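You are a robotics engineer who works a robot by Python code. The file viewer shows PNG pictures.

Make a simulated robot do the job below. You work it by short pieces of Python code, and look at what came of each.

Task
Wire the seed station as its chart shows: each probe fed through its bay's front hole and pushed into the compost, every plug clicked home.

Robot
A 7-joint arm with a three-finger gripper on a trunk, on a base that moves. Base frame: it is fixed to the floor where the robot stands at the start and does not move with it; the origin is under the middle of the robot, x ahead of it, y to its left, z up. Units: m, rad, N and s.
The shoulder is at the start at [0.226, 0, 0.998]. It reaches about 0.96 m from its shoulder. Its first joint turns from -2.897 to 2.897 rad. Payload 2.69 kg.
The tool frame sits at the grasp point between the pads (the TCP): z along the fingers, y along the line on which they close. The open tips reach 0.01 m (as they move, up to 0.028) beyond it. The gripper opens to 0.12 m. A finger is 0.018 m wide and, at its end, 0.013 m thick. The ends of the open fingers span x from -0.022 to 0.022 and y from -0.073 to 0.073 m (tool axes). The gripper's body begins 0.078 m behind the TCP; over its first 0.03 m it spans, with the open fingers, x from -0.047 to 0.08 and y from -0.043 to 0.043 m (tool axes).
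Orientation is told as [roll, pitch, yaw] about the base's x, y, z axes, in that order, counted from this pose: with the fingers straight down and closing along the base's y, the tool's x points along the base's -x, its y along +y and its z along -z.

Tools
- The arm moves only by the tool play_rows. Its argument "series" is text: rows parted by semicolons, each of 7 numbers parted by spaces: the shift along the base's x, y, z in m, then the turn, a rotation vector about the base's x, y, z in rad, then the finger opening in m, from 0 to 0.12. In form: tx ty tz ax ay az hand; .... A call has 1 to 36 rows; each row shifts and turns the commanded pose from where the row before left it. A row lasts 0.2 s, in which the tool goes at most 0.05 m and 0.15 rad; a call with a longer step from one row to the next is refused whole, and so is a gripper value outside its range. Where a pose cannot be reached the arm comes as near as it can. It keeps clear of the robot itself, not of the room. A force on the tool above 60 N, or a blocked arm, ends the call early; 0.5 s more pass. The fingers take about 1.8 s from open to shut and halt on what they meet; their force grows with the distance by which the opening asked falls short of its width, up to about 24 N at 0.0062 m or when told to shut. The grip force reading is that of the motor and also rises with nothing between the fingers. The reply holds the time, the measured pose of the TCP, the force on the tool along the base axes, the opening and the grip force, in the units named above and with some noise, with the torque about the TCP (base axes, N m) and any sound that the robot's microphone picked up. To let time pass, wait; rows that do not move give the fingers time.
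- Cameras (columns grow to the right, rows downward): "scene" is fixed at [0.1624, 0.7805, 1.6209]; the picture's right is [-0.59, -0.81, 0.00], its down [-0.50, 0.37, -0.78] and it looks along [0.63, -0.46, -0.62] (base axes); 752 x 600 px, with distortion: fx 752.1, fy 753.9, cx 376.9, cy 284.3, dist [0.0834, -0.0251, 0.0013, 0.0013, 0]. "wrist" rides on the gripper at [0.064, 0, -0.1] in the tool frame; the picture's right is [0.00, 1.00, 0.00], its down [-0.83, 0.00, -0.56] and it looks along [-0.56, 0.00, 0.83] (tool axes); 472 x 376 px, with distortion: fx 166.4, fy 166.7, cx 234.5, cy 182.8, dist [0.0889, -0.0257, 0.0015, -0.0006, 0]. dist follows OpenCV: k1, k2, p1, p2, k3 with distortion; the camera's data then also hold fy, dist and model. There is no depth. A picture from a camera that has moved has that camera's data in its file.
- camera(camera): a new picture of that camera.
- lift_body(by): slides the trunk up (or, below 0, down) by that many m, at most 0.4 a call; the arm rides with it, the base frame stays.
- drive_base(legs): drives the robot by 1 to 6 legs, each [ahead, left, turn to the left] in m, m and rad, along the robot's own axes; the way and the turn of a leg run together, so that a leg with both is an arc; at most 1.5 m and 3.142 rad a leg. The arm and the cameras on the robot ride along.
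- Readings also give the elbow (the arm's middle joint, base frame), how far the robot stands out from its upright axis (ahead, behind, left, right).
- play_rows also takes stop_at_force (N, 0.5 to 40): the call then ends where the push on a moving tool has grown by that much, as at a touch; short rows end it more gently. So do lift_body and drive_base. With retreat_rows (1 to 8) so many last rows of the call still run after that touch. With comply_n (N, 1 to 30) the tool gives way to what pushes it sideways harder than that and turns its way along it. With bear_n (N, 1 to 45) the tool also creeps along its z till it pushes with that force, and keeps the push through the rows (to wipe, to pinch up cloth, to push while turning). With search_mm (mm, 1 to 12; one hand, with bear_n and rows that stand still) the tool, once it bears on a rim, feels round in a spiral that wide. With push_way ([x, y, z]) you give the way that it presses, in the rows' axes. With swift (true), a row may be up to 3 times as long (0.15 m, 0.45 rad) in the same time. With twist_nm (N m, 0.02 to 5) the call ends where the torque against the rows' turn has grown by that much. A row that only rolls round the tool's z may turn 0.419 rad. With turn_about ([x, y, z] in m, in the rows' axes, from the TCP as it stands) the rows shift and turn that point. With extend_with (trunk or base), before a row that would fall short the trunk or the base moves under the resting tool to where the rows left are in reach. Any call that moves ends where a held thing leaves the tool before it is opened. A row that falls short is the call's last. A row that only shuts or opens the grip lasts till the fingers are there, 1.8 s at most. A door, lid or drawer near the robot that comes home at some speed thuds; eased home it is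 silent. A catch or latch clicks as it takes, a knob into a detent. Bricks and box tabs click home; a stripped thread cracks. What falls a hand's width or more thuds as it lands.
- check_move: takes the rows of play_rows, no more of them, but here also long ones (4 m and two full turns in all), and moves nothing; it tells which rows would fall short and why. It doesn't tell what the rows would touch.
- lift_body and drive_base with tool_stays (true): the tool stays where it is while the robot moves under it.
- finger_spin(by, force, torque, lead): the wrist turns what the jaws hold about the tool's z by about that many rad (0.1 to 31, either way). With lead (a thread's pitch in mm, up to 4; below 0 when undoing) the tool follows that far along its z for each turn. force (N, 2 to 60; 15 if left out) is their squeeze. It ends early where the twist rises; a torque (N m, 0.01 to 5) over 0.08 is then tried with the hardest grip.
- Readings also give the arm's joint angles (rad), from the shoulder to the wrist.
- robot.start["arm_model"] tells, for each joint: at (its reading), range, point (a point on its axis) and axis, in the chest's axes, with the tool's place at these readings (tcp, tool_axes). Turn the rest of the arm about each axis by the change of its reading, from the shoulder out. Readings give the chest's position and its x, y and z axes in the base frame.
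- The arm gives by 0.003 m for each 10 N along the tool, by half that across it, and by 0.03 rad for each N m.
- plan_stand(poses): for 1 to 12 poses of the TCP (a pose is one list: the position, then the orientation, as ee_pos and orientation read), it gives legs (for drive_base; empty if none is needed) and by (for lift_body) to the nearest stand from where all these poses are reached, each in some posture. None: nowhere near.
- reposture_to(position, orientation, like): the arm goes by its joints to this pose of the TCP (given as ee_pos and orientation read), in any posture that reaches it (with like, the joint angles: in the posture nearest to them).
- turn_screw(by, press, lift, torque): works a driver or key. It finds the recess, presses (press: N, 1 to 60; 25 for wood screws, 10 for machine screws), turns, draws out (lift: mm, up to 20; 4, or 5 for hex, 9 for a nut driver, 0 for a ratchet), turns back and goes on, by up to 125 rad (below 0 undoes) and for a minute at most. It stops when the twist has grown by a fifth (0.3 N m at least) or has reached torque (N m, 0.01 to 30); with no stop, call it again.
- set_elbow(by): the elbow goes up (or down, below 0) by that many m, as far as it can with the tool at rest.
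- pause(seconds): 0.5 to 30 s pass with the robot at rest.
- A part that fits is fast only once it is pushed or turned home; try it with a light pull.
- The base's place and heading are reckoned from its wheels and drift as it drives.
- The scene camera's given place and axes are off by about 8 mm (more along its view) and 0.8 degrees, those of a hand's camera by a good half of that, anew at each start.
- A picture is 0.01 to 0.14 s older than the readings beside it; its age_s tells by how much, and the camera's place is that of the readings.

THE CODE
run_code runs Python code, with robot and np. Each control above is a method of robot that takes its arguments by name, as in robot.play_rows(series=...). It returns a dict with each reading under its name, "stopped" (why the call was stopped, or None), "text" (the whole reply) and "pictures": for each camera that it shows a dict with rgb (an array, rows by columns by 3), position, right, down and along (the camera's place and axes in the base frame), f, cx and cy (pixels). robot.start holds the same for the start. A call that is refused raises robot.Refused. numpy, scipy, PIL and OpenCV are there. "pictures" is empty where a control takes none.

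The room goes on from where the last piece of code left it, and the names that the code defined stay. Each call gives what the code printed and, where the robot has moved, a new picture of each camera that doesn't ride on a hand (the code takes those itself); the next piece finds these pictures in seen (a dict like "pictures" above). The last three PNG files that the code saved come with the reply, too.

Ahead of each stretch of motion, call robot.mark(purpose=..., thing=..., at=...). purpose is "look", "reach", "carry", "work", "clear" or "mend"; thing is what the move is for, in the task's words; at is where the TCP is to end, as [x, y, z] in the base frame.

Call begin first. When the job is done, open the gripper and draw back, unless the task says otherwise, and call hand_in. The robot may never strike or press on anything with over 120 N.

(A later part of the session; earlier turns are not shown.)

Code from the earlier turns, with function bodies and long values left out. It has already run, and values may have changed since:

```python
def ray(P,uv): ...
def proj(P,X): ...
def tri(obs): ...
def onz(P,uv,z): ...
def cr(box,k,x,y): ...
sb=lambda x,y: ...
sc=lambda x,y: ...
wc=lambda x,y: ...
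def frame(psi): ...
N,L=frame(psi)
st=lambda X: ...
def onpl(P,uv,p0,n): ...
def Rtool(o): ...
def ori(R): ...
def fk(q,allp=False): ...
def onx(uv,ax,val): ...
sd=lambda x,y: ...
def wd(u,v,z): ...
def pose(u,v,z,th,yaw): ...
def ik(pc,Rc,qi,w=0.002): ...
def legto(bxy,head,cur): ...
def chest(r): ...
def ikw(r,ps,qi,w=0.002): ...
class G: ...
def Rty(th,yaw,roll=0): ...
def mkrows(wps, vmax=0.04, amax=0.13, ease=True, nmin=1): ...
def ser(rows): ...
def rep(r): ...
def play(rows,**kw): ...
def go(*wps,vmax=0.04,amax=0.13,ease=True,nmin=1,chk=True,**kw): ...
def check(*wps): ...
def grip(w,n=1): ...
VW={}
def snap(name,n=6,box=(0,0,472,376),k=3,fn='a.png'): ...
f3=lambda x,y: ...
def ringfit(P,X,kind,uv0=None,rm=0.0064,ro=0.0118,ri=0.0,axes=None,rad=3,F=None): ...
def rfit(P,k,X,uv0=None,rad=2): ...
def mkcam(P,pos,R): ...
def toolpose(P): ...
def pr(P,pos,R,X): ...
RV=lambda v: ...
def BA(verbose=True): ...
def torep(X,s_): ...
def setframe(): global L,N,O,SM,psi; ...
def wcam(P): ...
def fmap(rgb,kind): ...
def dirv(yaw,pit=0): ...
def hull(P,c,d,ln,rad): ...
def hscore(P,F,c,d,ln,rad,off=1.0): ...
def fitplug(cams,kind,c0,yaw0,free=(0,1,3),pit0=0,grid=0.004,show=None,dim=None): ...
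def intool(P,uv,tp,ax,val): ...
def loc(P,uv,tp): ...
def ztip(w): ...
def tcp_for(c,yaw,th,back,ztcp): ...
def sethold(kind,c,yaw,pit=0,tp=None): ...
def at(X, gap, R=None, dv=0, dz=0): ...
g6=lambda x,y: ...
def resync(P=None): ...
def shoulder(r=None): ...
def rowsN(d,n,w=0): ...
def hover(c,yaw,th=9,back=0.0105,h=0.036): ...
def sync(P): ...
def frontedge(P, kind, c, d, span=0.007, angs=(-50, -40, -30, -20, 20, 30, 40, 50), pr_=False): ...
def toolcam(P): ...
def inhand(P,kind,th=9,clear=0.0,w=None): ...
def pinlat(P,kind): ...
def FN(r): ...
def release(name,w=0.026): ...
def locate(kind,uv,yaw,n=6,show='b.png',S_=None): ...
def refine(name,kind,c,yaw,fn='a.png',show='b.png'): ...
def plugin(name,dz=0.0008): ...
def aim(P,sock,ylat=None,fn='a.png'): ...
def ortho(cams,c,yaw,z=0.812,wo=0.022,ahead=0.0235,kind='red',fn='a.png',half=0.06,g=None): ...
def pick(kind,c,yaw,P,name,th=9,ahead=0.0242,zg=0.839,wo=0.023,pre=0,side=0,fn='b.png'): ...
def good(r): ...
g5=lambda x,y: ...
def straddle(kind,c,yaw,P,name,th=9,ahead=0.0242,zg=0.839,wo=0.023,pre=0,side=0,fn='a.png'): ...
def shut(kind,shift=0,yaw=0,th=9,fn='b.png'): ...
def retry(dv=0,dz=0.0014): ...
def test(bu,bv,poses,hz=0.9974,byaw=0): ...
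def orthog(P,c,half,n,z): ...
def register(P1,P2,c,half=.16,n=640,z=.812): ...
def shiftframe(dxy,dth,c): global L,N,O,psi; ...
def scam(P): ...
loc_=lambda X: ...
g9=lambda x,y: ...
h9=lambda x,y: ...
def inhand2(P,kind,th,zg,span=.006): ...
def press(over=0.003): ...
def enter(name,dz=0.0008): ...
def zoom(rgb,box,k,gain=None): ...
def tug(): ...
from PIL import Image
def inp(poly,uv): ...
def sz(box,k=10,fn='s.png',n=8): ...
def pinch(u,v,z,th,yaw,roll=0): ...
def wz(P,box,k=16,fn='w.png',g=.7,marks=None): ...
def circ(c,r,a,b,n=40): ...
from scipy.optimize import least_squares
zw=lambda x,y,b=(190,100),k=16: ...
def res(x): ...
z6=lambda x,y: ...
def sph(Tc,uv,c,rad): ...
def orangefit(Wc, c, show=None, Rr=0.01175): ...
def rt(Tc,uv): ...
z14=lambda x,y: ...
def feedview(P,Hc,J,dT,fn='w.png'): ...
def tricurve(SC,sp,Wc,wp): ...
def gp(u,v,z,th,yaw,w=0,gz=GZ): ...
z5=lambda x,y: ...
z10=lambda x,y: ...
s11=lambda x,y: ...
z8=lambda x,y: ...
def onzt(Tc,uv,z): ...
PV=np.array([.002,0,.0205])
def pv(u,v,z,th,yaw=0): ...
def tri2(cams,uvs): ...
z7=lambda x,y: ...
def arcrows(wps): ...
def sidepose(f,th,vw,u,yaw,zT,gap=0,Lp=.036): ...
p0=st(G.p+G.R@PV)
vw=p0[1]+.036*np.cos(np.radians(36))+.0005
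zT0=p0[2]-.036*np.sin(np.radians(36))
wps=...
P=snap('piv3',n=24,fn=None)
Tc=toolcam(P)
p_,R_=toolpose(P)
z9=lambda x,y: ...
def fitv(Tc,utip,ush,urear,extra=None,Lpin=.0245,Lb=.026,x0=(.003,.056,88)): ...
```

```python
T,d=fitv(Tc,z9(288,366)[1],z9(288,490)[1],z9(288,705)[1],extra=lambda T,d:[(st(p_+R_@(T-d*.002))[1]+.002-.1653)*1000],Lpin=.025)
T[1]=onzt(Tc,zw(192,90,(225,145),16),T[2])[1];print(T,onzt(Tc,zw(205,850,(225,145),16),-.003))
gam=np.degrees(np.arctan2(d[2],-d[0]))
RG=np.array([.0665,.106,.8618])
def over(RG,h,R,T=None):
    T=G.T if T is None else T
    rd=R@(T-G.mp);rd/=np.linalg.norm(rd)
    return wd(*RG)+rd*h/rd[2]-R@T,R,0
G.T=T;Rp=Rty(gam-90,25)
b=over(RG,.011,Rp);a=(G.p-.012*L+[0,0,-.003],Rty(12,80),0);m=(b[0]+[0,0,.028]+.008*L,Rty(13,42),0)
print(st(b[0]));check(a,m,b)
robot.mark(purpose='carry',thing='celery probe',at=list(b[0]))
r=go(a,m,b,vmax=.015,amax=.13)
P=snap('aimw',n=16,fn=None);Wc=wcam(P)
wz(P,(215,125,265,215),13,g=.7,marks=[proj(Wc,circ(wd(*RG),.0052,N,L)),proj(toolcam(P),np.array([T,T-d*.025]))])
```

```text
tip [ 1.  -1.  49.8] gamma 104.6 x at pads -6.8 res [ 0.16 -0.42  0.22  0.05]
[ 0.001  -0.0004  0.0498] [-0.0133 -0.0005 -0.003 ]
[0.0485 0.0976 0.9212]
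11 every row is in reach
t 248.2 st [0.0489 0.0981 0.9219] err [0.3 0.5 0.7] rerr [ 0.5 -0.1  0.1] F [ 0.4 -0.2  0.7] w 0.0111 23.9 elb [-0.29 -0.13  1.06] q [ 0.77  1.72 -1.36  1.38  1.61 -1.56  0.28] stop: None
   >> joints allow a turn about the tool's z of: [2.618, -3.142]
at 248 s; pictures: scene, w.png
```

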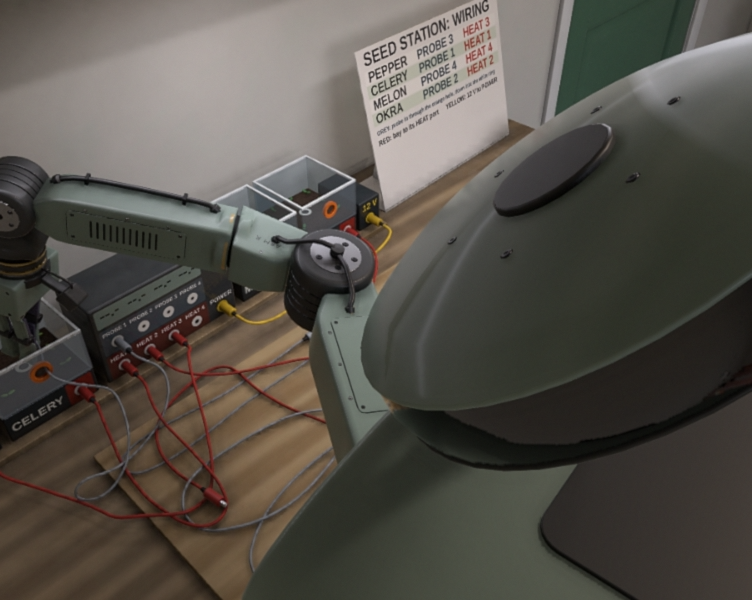

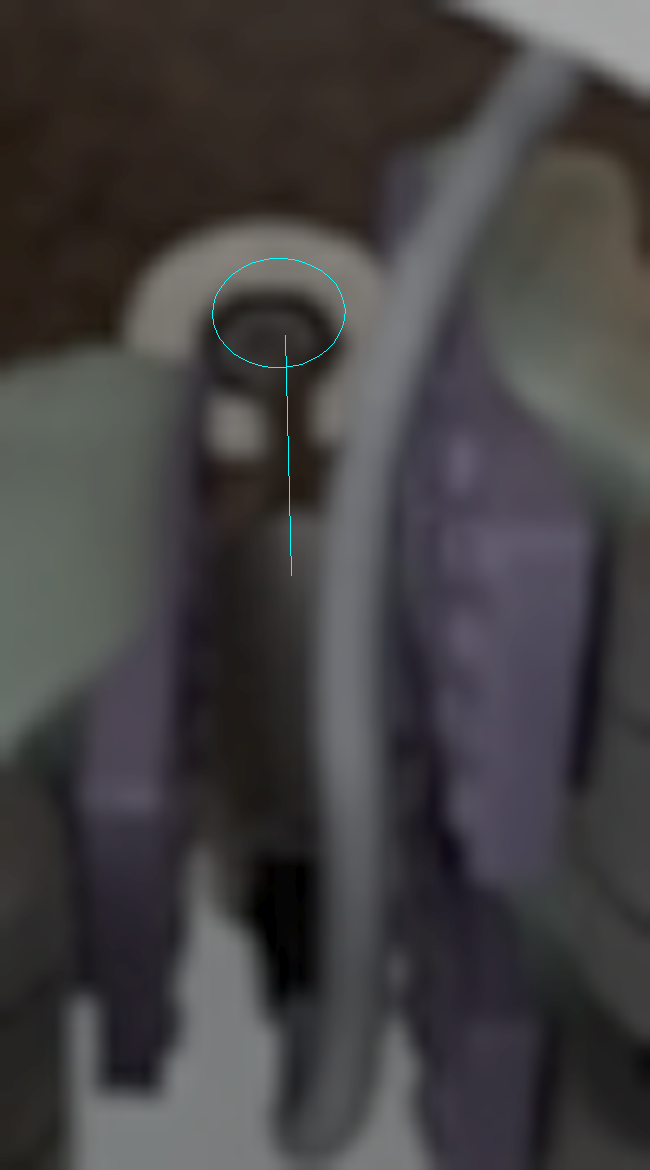

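```python
dp=sync(P);p_,R_=toolpose(P);Wc2=mkcam(P,G.p+R_@G.mp,R_@G.mR)
RG=st(onz(Wc2,zw(269,342,(215,125),13),.8618));print('socket',RG,dp)
e=G.R@T-R_@T
a=over(RG,.006,G.R);b=over(RG,0,G.R)
robot.mark(purpose='work',thing='celery probe',at=list(b[0]-[0,0,.018]))
rows=arcrows([(over(RG,h,G.R)[0]+e,G.R,0) for h in (.007,.004,.002,.0005,-.001)])
r=play(rows,stop_at_force=2.5)
P=snap('aimw2',n=12,fn=None);Wc=wcam(P);p_,R_=toolpose(P);print('tip',st(p_+R_@T))
wz(P,(215,125,265,215),13,g=.6,marks=[proj(toolcam(P),np.array([T,T-d*.025]))])
```

```text
socket [0.0688 0.1062 0.8618] [-0.     -0.0001 -0.0005]
t 249.7 st [0.0595 0.1024 0.9086] err [ 0.7  0.9 -0.6] rerr [ 0.1 -0.3  0.1] F [-0.7 -0.3  0.9] w 0.0111 23.9 elb [-0.29 -0.13  1.06] q [ 0.74  1.7  -1.38  1.35  1.58 -1.54  0.27] stop: None
   >> joints allow a turn about the tool's z of: [2.793, -3.142]
tip [0.0702 0.106  0.8606]
at 250 s; pictures: scene, w.png
```

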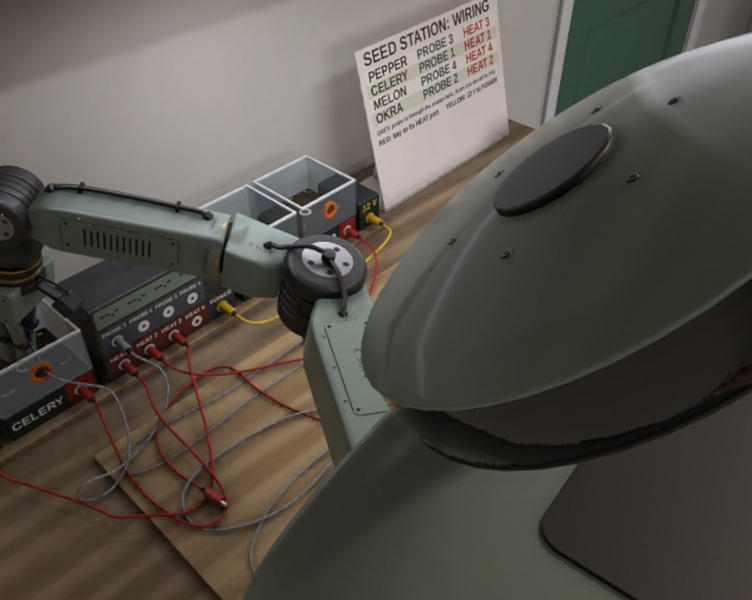

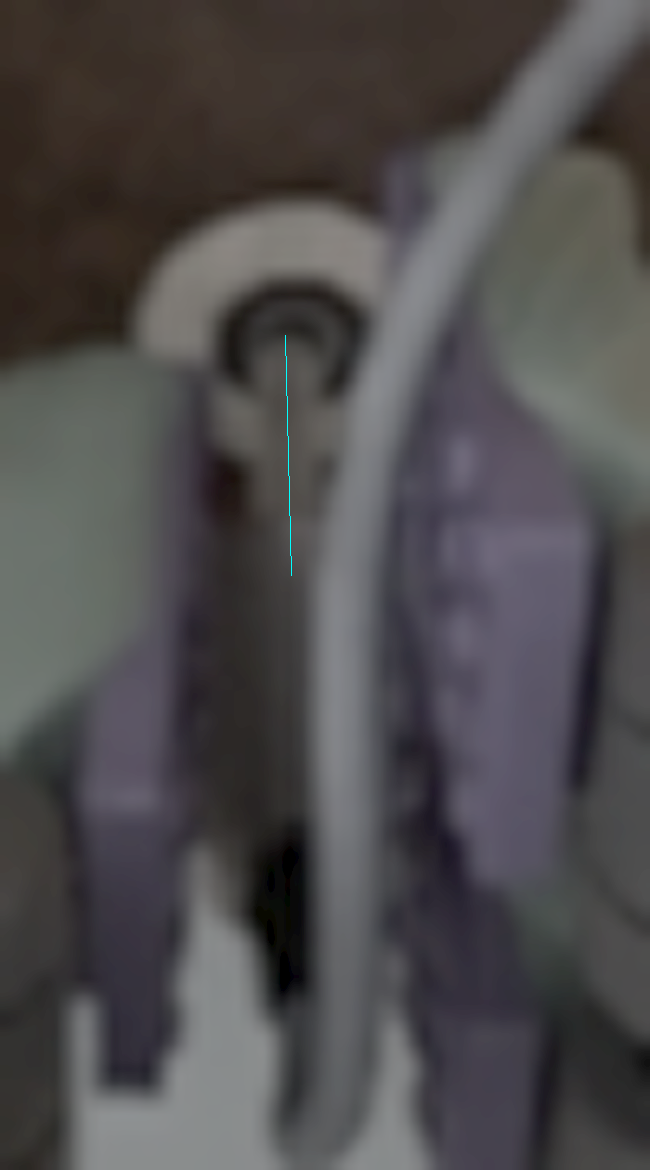

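```python
rows=[list(-.0005*N+[0,0,-.002])+[0,0,0,0]]+[[0,0,-.0022,0,0,0,0]]*6
r=play(rows,stop_at_force=8)
P=snap('ins',n=12,fn=None);Wc=wcam(P);p_,R_=toolpose(P);print('tip',st(p_+R_@T),r['moment'])
wz(P,(215,125,265,215),13,g=.6,marks=[proj(toolcam(P),np.array([T,T-d*.025]))])
```

```text
t 251.4 st [0.0581 0.102  0.8951] err [-0.1  0.4  1.1] rerr [ 0.2 -0.2  0.1] F [-2.5  1.   2.5] w 0.0111 24.0 elb [-0.28 -0.13  1.05] q [ 0.75  1.68 -1.38  1.36  1.57 -1.53  0.27] stop: None
   >> joints allow a turn about the tool's z of: [2.618, -3.142]
tip [0.069  0.1059 0.8472] [0.05, 0.13, 0.04]
at 251 s; pictures: scene, w.png
```

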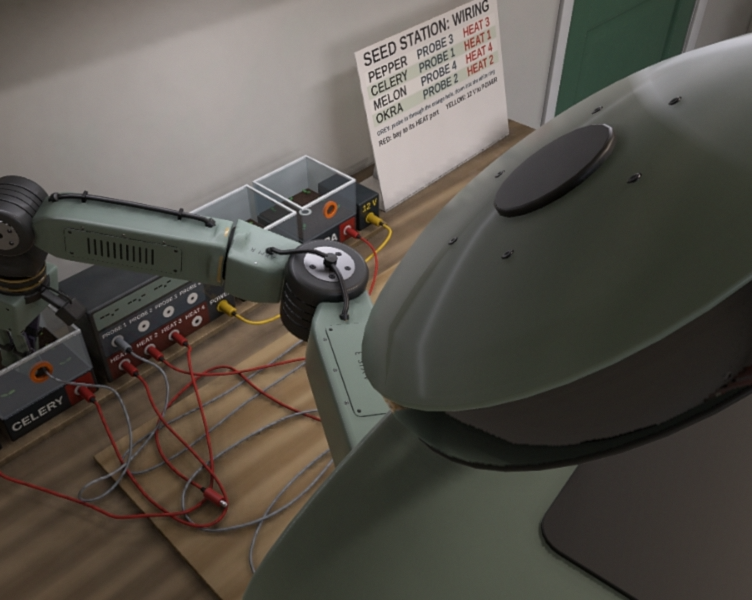

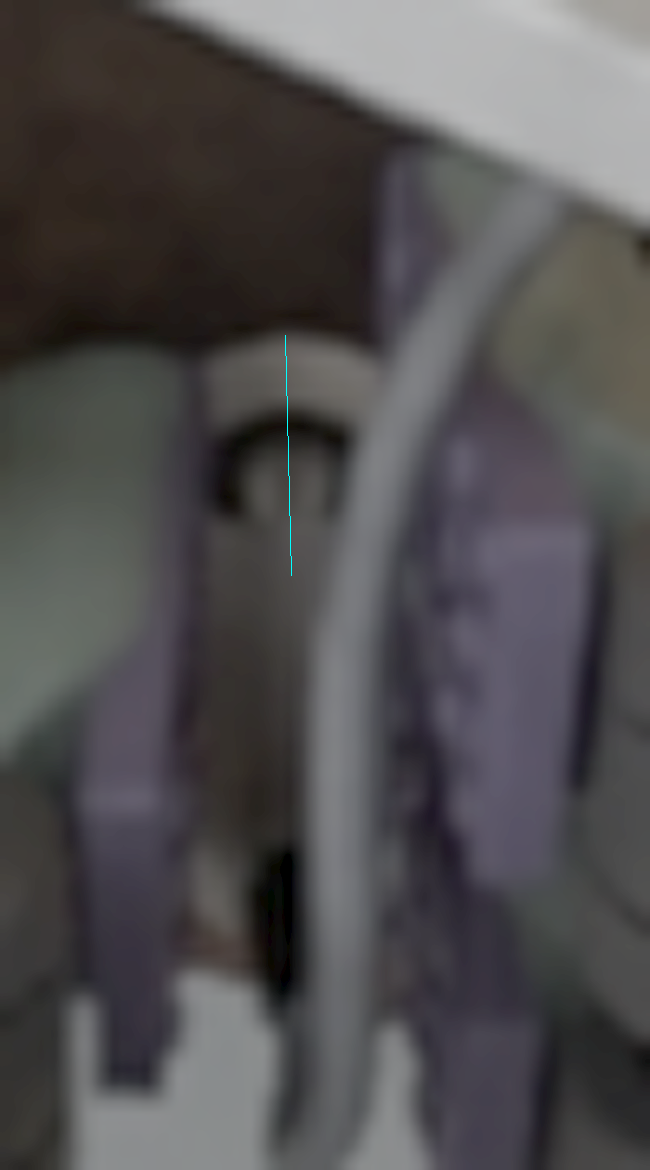

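```python
X=p_+R_@(T-d*.025);print(st(X));R=Rty(0,20)
t=wd(.0682,.1059,.8805)-R@np.array([-.0065,-.0005,.0265]);e=G.p-p_
robot.mark(purpose='work',thing='celery probe',at=list(t-[0,0,.011]))
r=play([[0,0,0,0,0,0,.017]])
r=go((t+e*.5,R,.017),vmax=.008,amax=.08)
P=snap('rg',n=8,fn=None);wz(P,(215,125,265,215),10,g=.6,fn='a.png')
r=play([[0,0,0,0,0,0,.011],[0]*7])
r=play([[0,0,-.0025,0,0,0,0]]*6,stop_at_force=16)
P=snap('ins2',n=10,fn=None);p_,R_=toolpose(P);print(r['text'])
wz(P,(215,125,265,215),10,g=.6)
```

```text
[0.0688 0.1058 0.8722]
t 251.9 st [0.0589 0.1009 0.8935] err [ 0.9 -0.5 -0.5] rerr [ 0.2 -0.2  0.1] F [0.5 0.3 0.5] w 0.0172 0.1 elb [-0.28 -0.13  1.05] q [ 0.75  1.68 -1.38  1.36  1.57 -1.52  0.27] stop: None
   >> mean force: [-1.11, 0.02, 1.8]
   >> joints allow a turn about the tool's z of: [2.618, -3.142]
t 253.5 st [0.0623 0.1042 0.9058] err [ 0.3 -0.1 -0.4] rerr [ 0.  -0.   0.1] F [ 1.  -0.   0.2] w 0.0172 0.0 elb [-0.25 -0.06  1.07] q [ 0.53  1.75 -1.46  1.    1.67 -1.76  0.22] stop: None
   >> joints allow a turn about the tool's z of: [2.793, -3.142]
t 254.7 st [0.0622 0.1037 0.906 ] err [ 0.3 -0.6 -0.2] rerr [-0.  -0.   0.1] F [ 0.5 -0.3  0.5] w 0.0118 23.0 elb [-0.25 -0.06  1.07] q [ 0.53  1.75 -1.46  1.    1.67 -1.76  0.22] stop: None
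   >> mean force: [0.07, -0.07, -0.09]
   >> joints allow a turn about the tool's z of: [2.793, -3.142]
t 256.1 st [0.0624 0.1051 0.8953] err [0.2 0.8 4.1] rerr [ 0.1 -0.2 -0.1] F [-0.6 -1.1  9.2] w 0.0118 23.5 elb [-0.25 -0.06  1.06] q [ 0.54  1.74 -1.46  1.01  1.65 -1.74  0.23] stop: None
   >> joints allow a turn about the tool's z of: [2.793, -3.142]
   >> heard: snap
time_s: 256.1
ee_pos: [1.0579, 0.7197, 0.8953]
orientation: [-0.001, -0.004, 0.547]
contact_force: [-0.4, -1.2, 9.2]
moment: [-0.1, 0.05, -0.03]
grip_width: 0.0118
grip_force: 23.5
joint angles: [0.536, 1.737, -1.464, 1.012, 1.653, -1.745, 0.23]
elbow: [0.781, 0.4961, 1.0629]
joints allow a turn about the tool's z of: [2.793, -3.142]
trunk travel left (down, up): [-0.579, 0.034]
robot x, y, heading: [0.2121, 0.4863, 0.29]
stands out: [0.926, 0.306, 0.306, 0.306]
chest position: [0.3325, 0.5211, 1.0]
chest axes: [[0.9593, 0.2824, 0.001], [-0.2824, 0.9593, 0.0001], [-0.001, -0.0004, 1.0]]
heard: snap
at 256 s; pictures: scene, a.png, w.png
```

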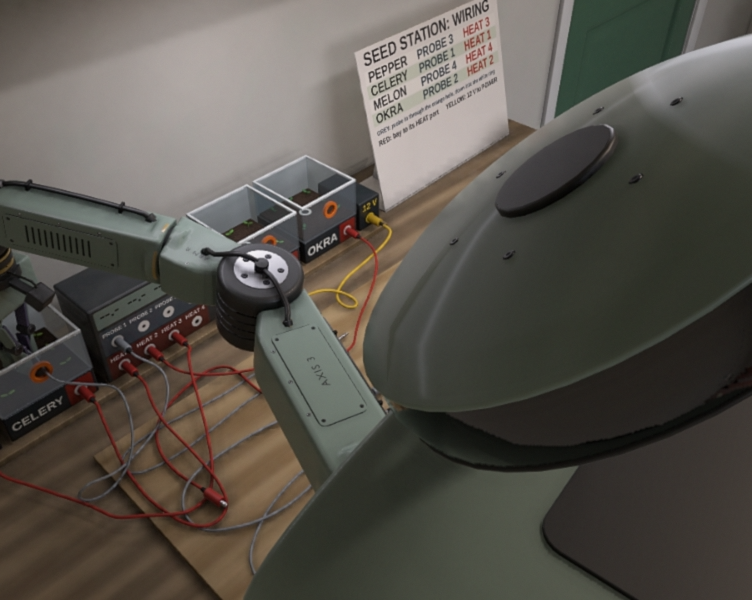

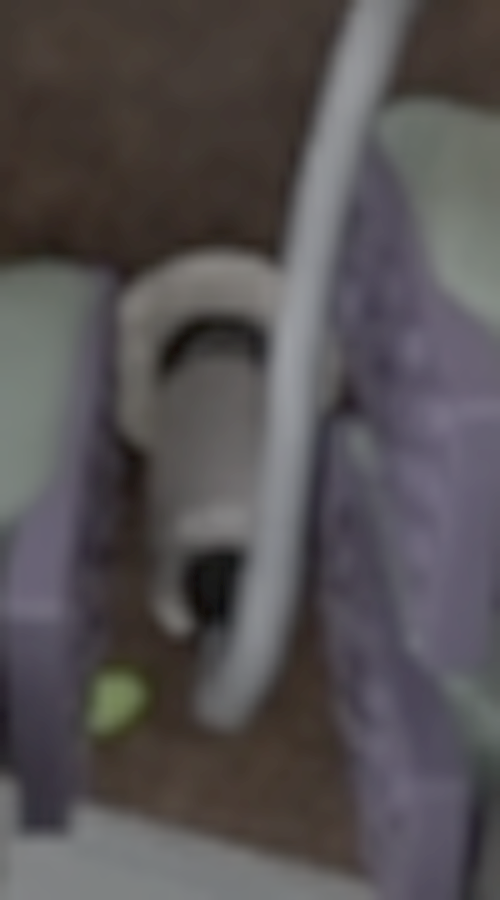

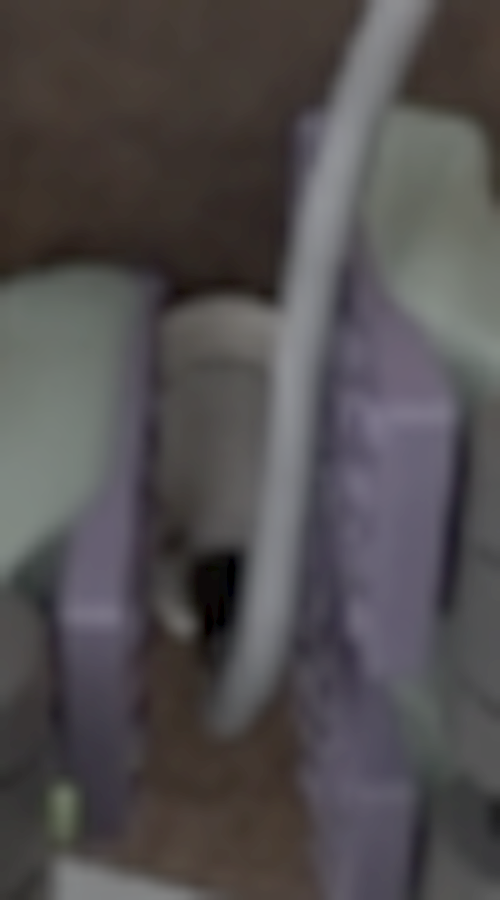

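```python
def tugz():
    f=G.r['contact_force'][2];d=max(f,0)/2750.+.0016
    r=play([[0,0,d/2,0,0,0,0]]*2+[[0]*7]*3)
    import re
    m=re.search(r'mean force: \[([^\]]*)\]',r['text']);fz=float(m.group(1).split(',')[2]) if m else r['contact_force'][2]
    print('pull',fz,'z',r['ee_pos'][2]);return fz
fz=tugz()
if fz>-1.3:
    r=play([[0,0,.0008,0,0,0,0]]+[[0]*7]*2)
```

```text
t 257.2 st [0.0626 0.105  0.8954] err [ 0.4  0.7 -0.7] rerr [ 0.2 -0.1 -0.1] F [-1.4  2.3 -0.3] w 0.0118 23.0 elb [-0.25 -0.06  1.06] q [ 0.54  1.74 -1.46  1.01  1.66 -1.75  0.23] stop: None
   >> mean force: [-2.4, 0.73, -0.03]
   >> joints allow a turn about the tool's z of: [2.793, -3.142]
pull -0.03 z 0.8954
t 257.9 st [0.0627 0.105  0.8954] err [ 0.5  0.7 -1.5] rerr [ 0.2  0.1 -0.1] F [-2.   1.5  0.5] w 0.0118 22.5 elb [-0.25 -0.06  1.06] q [ 0.54  1.74 -1.46  1.01  1.66 -1.75  0.22] stop: None
   >> mean force: [-2.47, 1.37, -0.13]
   >> joints allow a turn about the tool's z of: [2.793, -3.142]
at 258 s; pictures: scene
```

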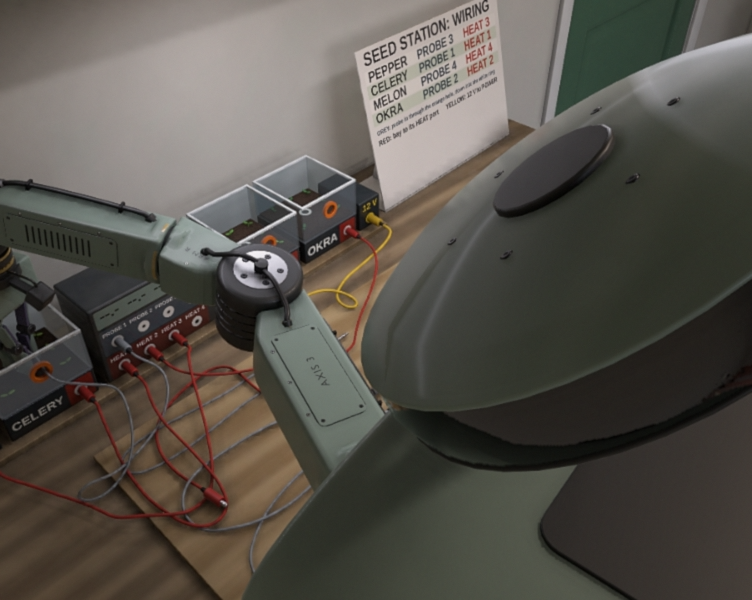

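```python
r=play([[0,0,.0013,0,0,0,0]]+[[0]*7]*2)
```

```text
t 259.2 st [0.0629 0.1048 0.8966] err [ 0.8  0.6 -1.6] rerr [0.  0.1 0.1] F [-1.6  0.6 -0.1] w 0.0118 23.0 elb [-0.25 -0.06  1.06] q [ 0.53  1.74 -1.46  1.    1.66 -1.75  0.22] stop: None
   >> mean force: [-1.73, 0.46, 0.31]
   >> joints allow a turn about the tool's z of: [2.793, -3.142]
at 259 s; pictures: scene
```

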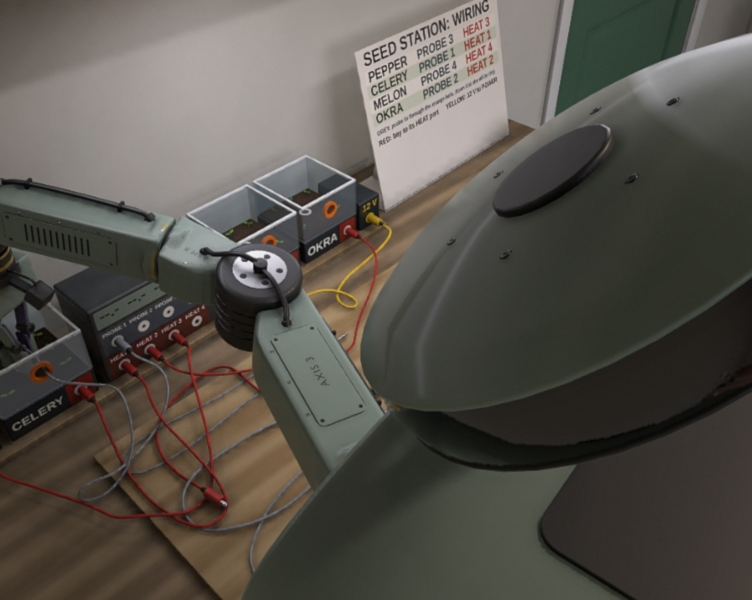

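```python
r=play([[0,0,.0012,0,0,0,0]]+[[0]*7]*2)
```

```text
t 259.9 st [0.0623 0.1044 0.8987] err [ 0.3  0.1 -0.7] rerr [0.  0.1 0.1] F [-1.2  1.3 -1. ] w 0.0118 22.4 elb [-0.25 -0.06  1.07] q [ 0.53  1.74 -1.46  1.    1.66 -1.76  0.22] stop: None
   >> mean force: [-2.27, 0.64, -0.23]
   >> joints allow a turn about the tool's z of: [2.793, -3.142]
at 260 s; pictures: scene
```

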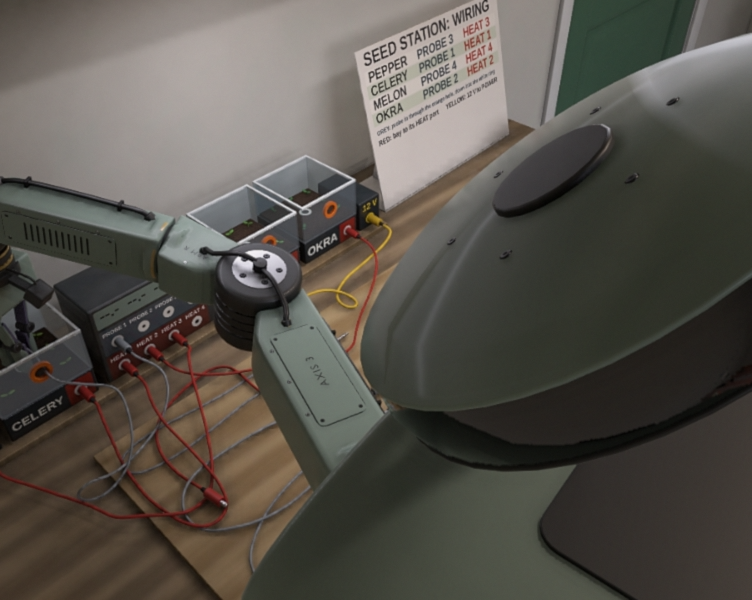

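```python
import re
def mf(r):
    m=re.search(r'mean force: \[([^\]]*)\]',r['text']);return np.array([float(x) for x in m.group(1).split(',')]) if m else np.array(r['contact_force'])
P=snap('ins3',n=12,fn=None)
Image.fromarray(np.hstack([wz(VW[k_],(222,145,255,200),14,g=.5,fn=None) for k_ in ('rg','ins2','ins3')])).save('w.png')
robot.mark(purpose='work',thing='celery probe',at=list(G.p-[0,0,.007]))
r=play([list(-.0004*N)[:2]+[-.002,0,0,0,0],[0,0,-.002,0,0,0,0]])
for i in range(4):
    r=play([[0,0,-.0015,0,0,0,0]])
    if r['contact_force'][2]>14: break
```

```text
t 260.5 st [0.0621 0.1044 0.8988] err [0.5 0.1 3.4] rerr [0.2 0.  0.1] F [-2.7  0.9  2.9] w 0.0118 22.6 elb [-0.25 -0.06  1.07] q [ 0.53  1.74 -1.46  1.    1.65 -1.75  0.22] stop: None
   >> joints allow a turn about the tool's z of: [2.793, -3.142]
t 260.8 st [0.062  0.1044 0.8987] err [0.4 0.1 4.8] rerr [ 0.2 -0.3 -0. ] F [-1.2  1.2  4.1] w 0.0118 23.0 elb [-0.26 -0.06  1.06] q [ 0.54  1.74 -1.45  1.01  1.65 -1.75  0.23] stop: None
   >> joints allow a turn about the tool's z of: [2.793, -3.142]
t 261.3 st [0.063  0.1038 0.8967] err [ 1.5 -0.3  4.3] rerr [ 0.1 -0.5 -0. ] F [-0.6 -0.3  4. ] w 0.0118 23.3 elb [-0.25 -0.06  1.06] q [ 0.54  1.74 -1.45  1.02  1.65 -1.75  0.23] stop: None
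   >> joints allow a turn about the tool's z of: [2.793, -3.142]
t 261.9 st [0.062  0.1044 0.8948] err [0.4 0.1 3.9] rerr [ 0.3 -0.5  0.1] F [1.1 0.9 3.4] w 0.0118 23.0 elb [-0.25 -0.06  1.06] q [ 0.55  1.73 -1.45  1.03  1.65 -1.74  0.24] stop: None
   >> joints allow a turn about the tool's z of: [2.793, -3.142]
t 262.2 st [0.062  0.1044 0.8944] err [0.4 0.1 5. ] rerr [ 0.1 -0.4  0.1] F [-0.9 -0.3  5.9] w 0.0118 22.9 elb [-0.25 -0.06  1.06] q [ 0.54  1.73 -1.45  1.02  1.65 -1.74  0.23] stop: None
   >> joints allow a turn about the tool's z of: [2.793, -3.142]
at 262 s; pictures: scene, w.png
```

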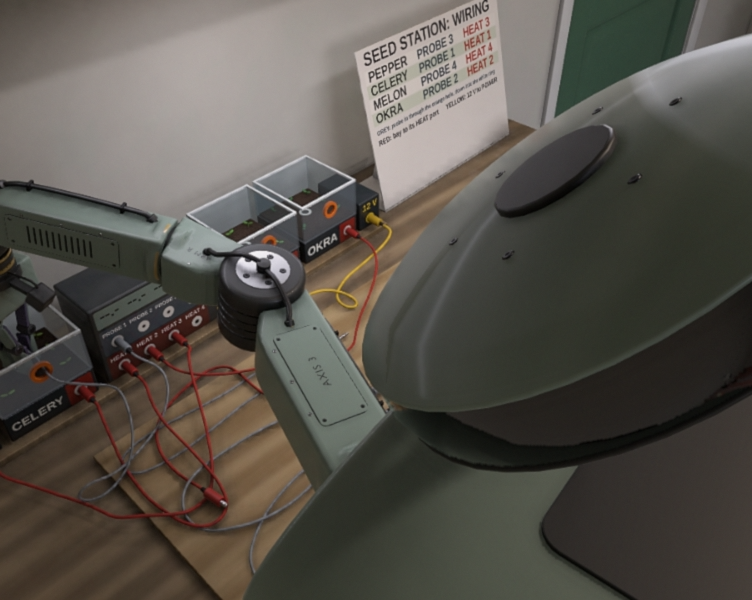

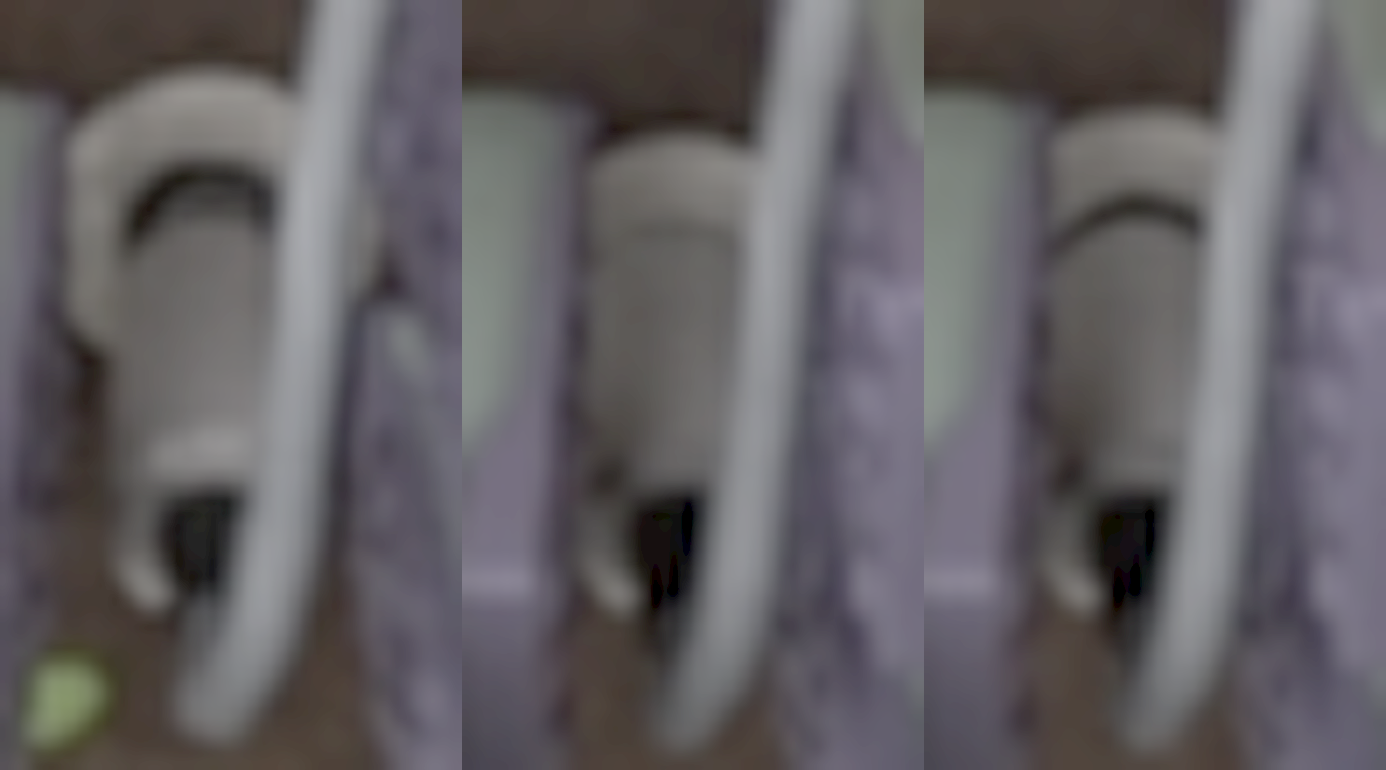

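```python
for i in range(3):
    r=play([[0,0,-.0015,0,0,0,0]])
    if r['contact_force'][2]>13: break
P=snap('ins4',n=12,fn=None)
Image.fromarray(np.hstack([wz(VW[k_],(222,145,255,200),14,g=.5,fn=None) for k_ in ('ins2','ins3','ins4')])).save('w.png')
S_=sz((0,300,200,420),6,n=6);print(r['moment'])
```

```text
t 262.6 st [0.062  0.1044 0.8943] err [0.4 0.1 6.4] rerr [ 0.2 -0.5  0.1] F [-0.5  0.8  8.5] w 0.0118 23.2 elb [-0.25 -0.06  1.06] q [ 0.54  1.73 -1.45  1.02  1.64 -1.74  0.23] stop: None
   >> joints allow a turn about the tool's z of: [2.793, -3.142]
t 263.0 st [0.062  0.1044 0.8943] err [0.4 0.1 7.9] rerr [ 0.2 -0.5  0.1] F [-2.3  0.7 12.1] w 0.0118 23.1 elb [-0.25 -0.06  1.06] q [ 0.54  1.73 -1.45  1.02  1.64 -1.74  0.23] stop: None
   >> joints allow a turn about the tool's z of: [2.793, -3.142]
t 263.4 st [0.0618 0.1043 0.8943] err [0.2 0.  9.4] rerr [ 0.4 -0.8  0.1] F [ 0.8  0.4 15.3] w 0.0118 23.0 elb [-0.25 -0.06  1.06] q [ 0.55  1.73 -1.45  1.03  1.64 -1.74  0.24] stop: None
   >> joints allow a turn about the tool's z of: [2.793, -3.142]
[0.07, -0.09, 0.04]
at 263 s; pictures: scene, w.png, s.png
```

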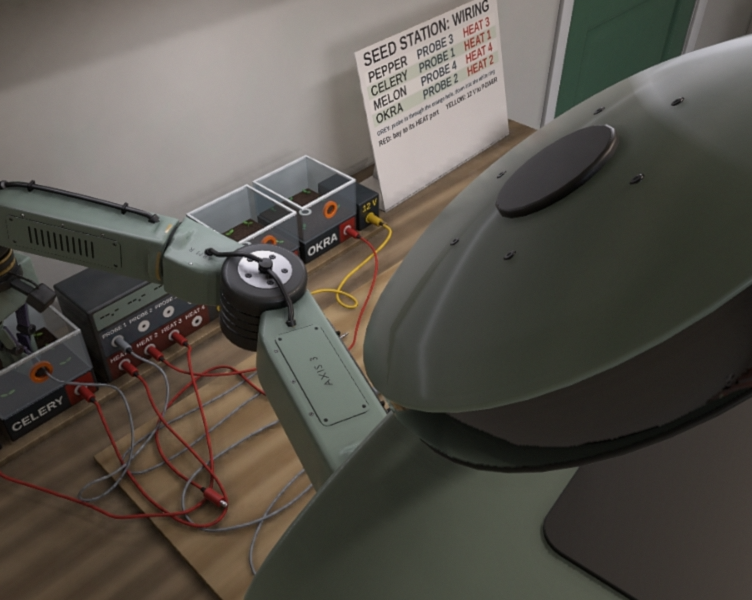

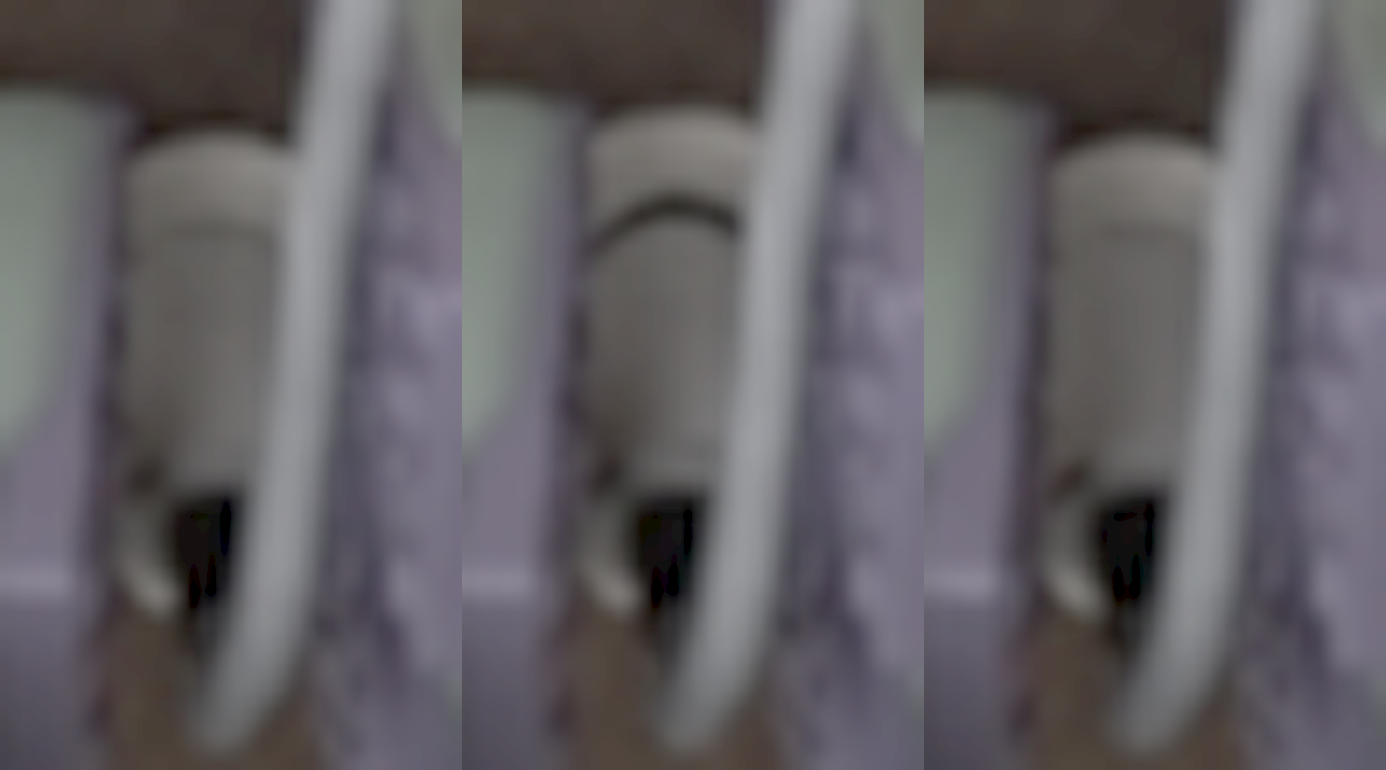

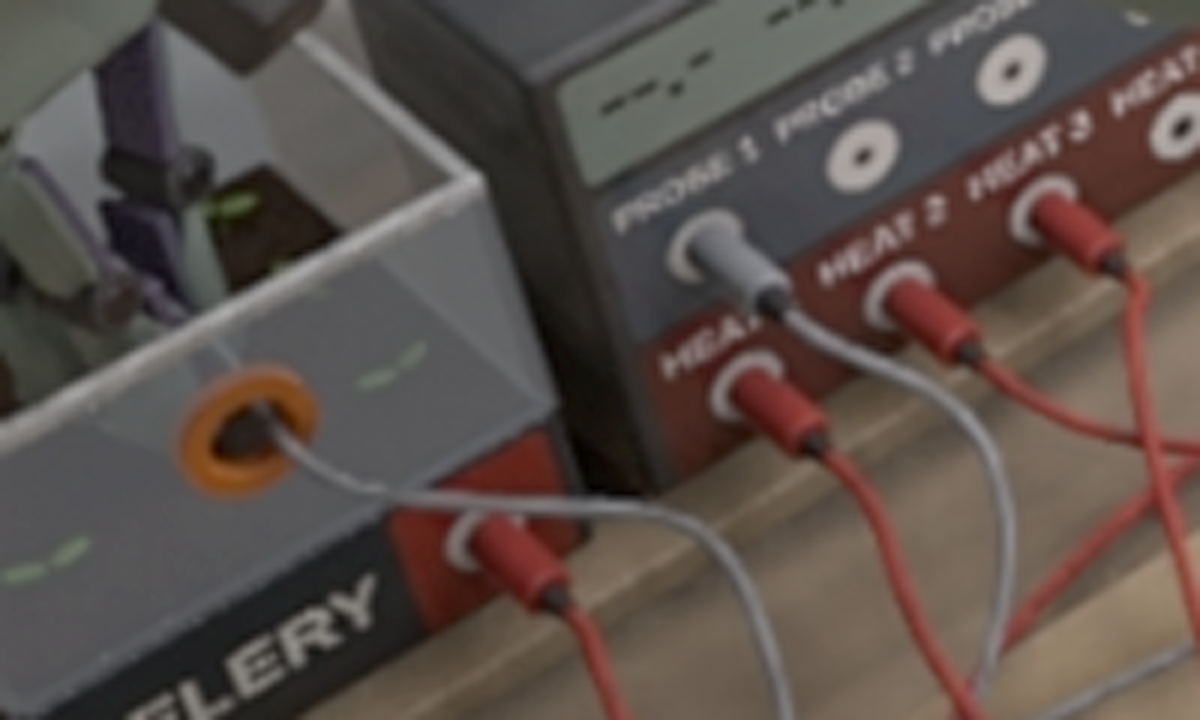

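```python
r=play([[0,0,.0045,0,0,0,0],list(-.0003*N)[:2]+[.0045,0,0,0,0],[0]*7,[0]*7]);z0=r['ee_pos'][2]
for i in range(6):
    r=play([[0,0,.0005,0,0,0,0]]+[[0]*7]*3);f=mf(r)
    if f[2]<-1.2 or r['ee_pos'][2]>z0+.001: break
```

```text
t 264.3 st [0.0622 0.1043 0.8944] err [0.9 0.2 0.5] rerr [ 0.2 -0.4  0.1] F [0.9 2.8 1.1] w 0.0118 23.0 elb [-0.25 -0.06  1.06] q [ 0.54  1.73 -1.45  1.02  1.64 -1.75  0.23] stop: None
   >> mean force: [-1.73, 1.51, 0.26]
   >> joints allow a turn about the tool's z of: [2.793, -3.142]
t 265.2 st [0.0621 0.1043 0.8944] err [ 0.8  0.1 -0. ] rerr [ 0.3 -0.5  0.1] F [ 2.5  2.7 -0.3] w 0.0118 23.5 elb [-0.25 -0.06  1.06] q [ 0.55  1.73 -1.45  1.02  1.64 -1.75  0.23] stop: None
   >> mean force: [1.61, 2.76, -0.11]
   >> joints allow a turn about the tool's z of: [2.793, -3.142]
t 266.6 st [0.0622 0.1044 0.8944] err [ 0.9  0.3 -0.5] rerr [ 0.1 -0.3 -0.2] F [ 0.9 -0.1  2.6] w 0.0118 22.8 elb [-0.25 -0.06  1.06] q [ 0.54  1.73 -1.45  1.02  1.64 -1.75  0.23] stop: None
   >> mean force: [0.11, 1.29, -0.21]
   >> joints allow a turn about the tool's z of: [2.793, -3.142]
t 267.5 st [0.0622 0.1044 0.8944] err [ 0.9  0.3 -1. ] rerr [ 0.1 -0.3 -0.2] F [1.1 0.4 2.6] w 0.0118 23.0 elb [-0.25 -0.06  1.06] q [ 0.54  1.73 -1.45  1.02  1.64 -1.75  0.23] stop: None
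   >> mean force: [-0.22, 0.48, 2.41]
   >> joints allow a turn about the tool's z of: [2.793, -3.142]
t 268.4 st [0.0622 0.1044 0.8944] err [ 0.9  0.3 -1.5] rerr [ 0.1 -0.3 -0.2] F [ 1.6  1.1 -0.1] w 0.0118 23.5 elb [-0.25 -0.06  1.06] q [ 0.54  1.73 -1.45  1.02  1.64 -1.75  0.23] stop: None
   >> mean force: [1.19, 1.3, 1.48]
   >> joints allow a turn about the tool's z of: [2.793, -3.142]
t 269.3 st [0.062  0.1044 0.8944] err [ 0.7  0.2 -2. ] rerr [ 0.2 -0.4 -0. ] F [ 2.6  1.4 -0.7] w 0.0118 22.1 elb [-0.26 -0.06  1.06] q [ 0.54  1.73 -1.44  1.02  1.64 -1.75  0.23] stop: None
   >> mean force: [2.35, 1.59, -0.27]
   >> joints allow a turn about the tool's z of: [2.793, -3.142]
t 270.2 st [0.062  0.1044 0.8944] err [ 0.7  0.2 -2.5] rerr [ 0.2 -0.4 -0. ] F [2.8 1.6 0.2] w 0.0118 23.0 elb [-0.25 -0.06  1.06] q [ 0.54  1.73 -1.44  1.02  1.64 -1.75  0.23] stop: None
   >> mean force: [2.39, 2.53, 0.09]
   >> joints allow a turn about the tool's z of: [2.793, -3.142]
at 270 s; pictures: scene
```

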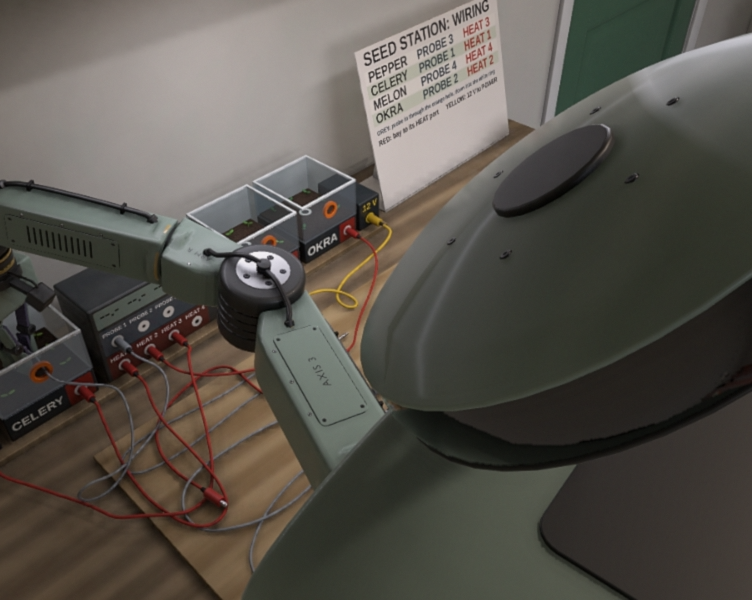

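```python
robot.mark(purpose='work',thing='celery probe',at=list(G.p))
pz=np.array(G.r['ee_pos']);G0=G.p.copy()
t=np.array([G.p[0],G.p[1],pz[2]+.028])+.0004*N
r=go((t,None,0),vmax=.012)
P=snap('out',n=8,fn=None);wz(P,(215,125,265,215),10,g=.6,fn='a.png')
e=pz-np.array(r['ee_pos']);e[2]=0;print(e)
rows=[list(np.clip(e,-.001,.001)*.6+[0,0,-.002])+[0,0,0,0]]+[[0,0,-.003,0,0,0,0]]*2+[[0,0,-.004,0,0,0,0]]*4+[[0,0,-.0025,0,0,0,0]]*5
r=play(rows,stop_at_force=11)
P=snap('ins5',n=12,fn=None)
Image.fromarray(np.hstack([wz(VW[k_],(222,145,255,200),14,g=.5,fn=None) for k_ in ('ins4','ins5')])).save('w.png')
```

```text
t 271.3 st [0.0621 0.1047 0.9227] err [0.3 0.4 0.3] rerr [ 0.  -0.3 -0.1] F [-0.3 -0.  -0.3] w 0.0118 23.0 elb [-0.25 -0.05  1.08] q [ 0.52  1.77 -1.44  0.98  1.67 -1.78  0.22] stop: None
   >> joints allow a turn about the tool's z of: [2.793, -3.142]
   >> heard: pop
[ 0.     -0.0003  0.    ]
t 274.2 st [0.0629 0.103  0.8958] err [0. 0. 0.] rerr [0. 0. 0.] F [0.  0.7 1.7] w 0.0118 23.4 elb [-0.26 -0.06  1.06] q [ 0.54  1.73 -1.44  1.02  1.64 -1.75  0.23] stop: stopped in row 12: the force on the tool changed by as much as was asked; the commanded pose now lies on the row's line, as far along as the tool got
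   >> joints allow a turn about the tool's z of: [2.793, -3.142]
   >> heard: snap
   >> stopped in row 12: the force on the tool changed by as much as was asked; the commanded pose now lies on the row's line, as far along as the tool got
at 274 s; pictures: scene, a.png, w.png
```

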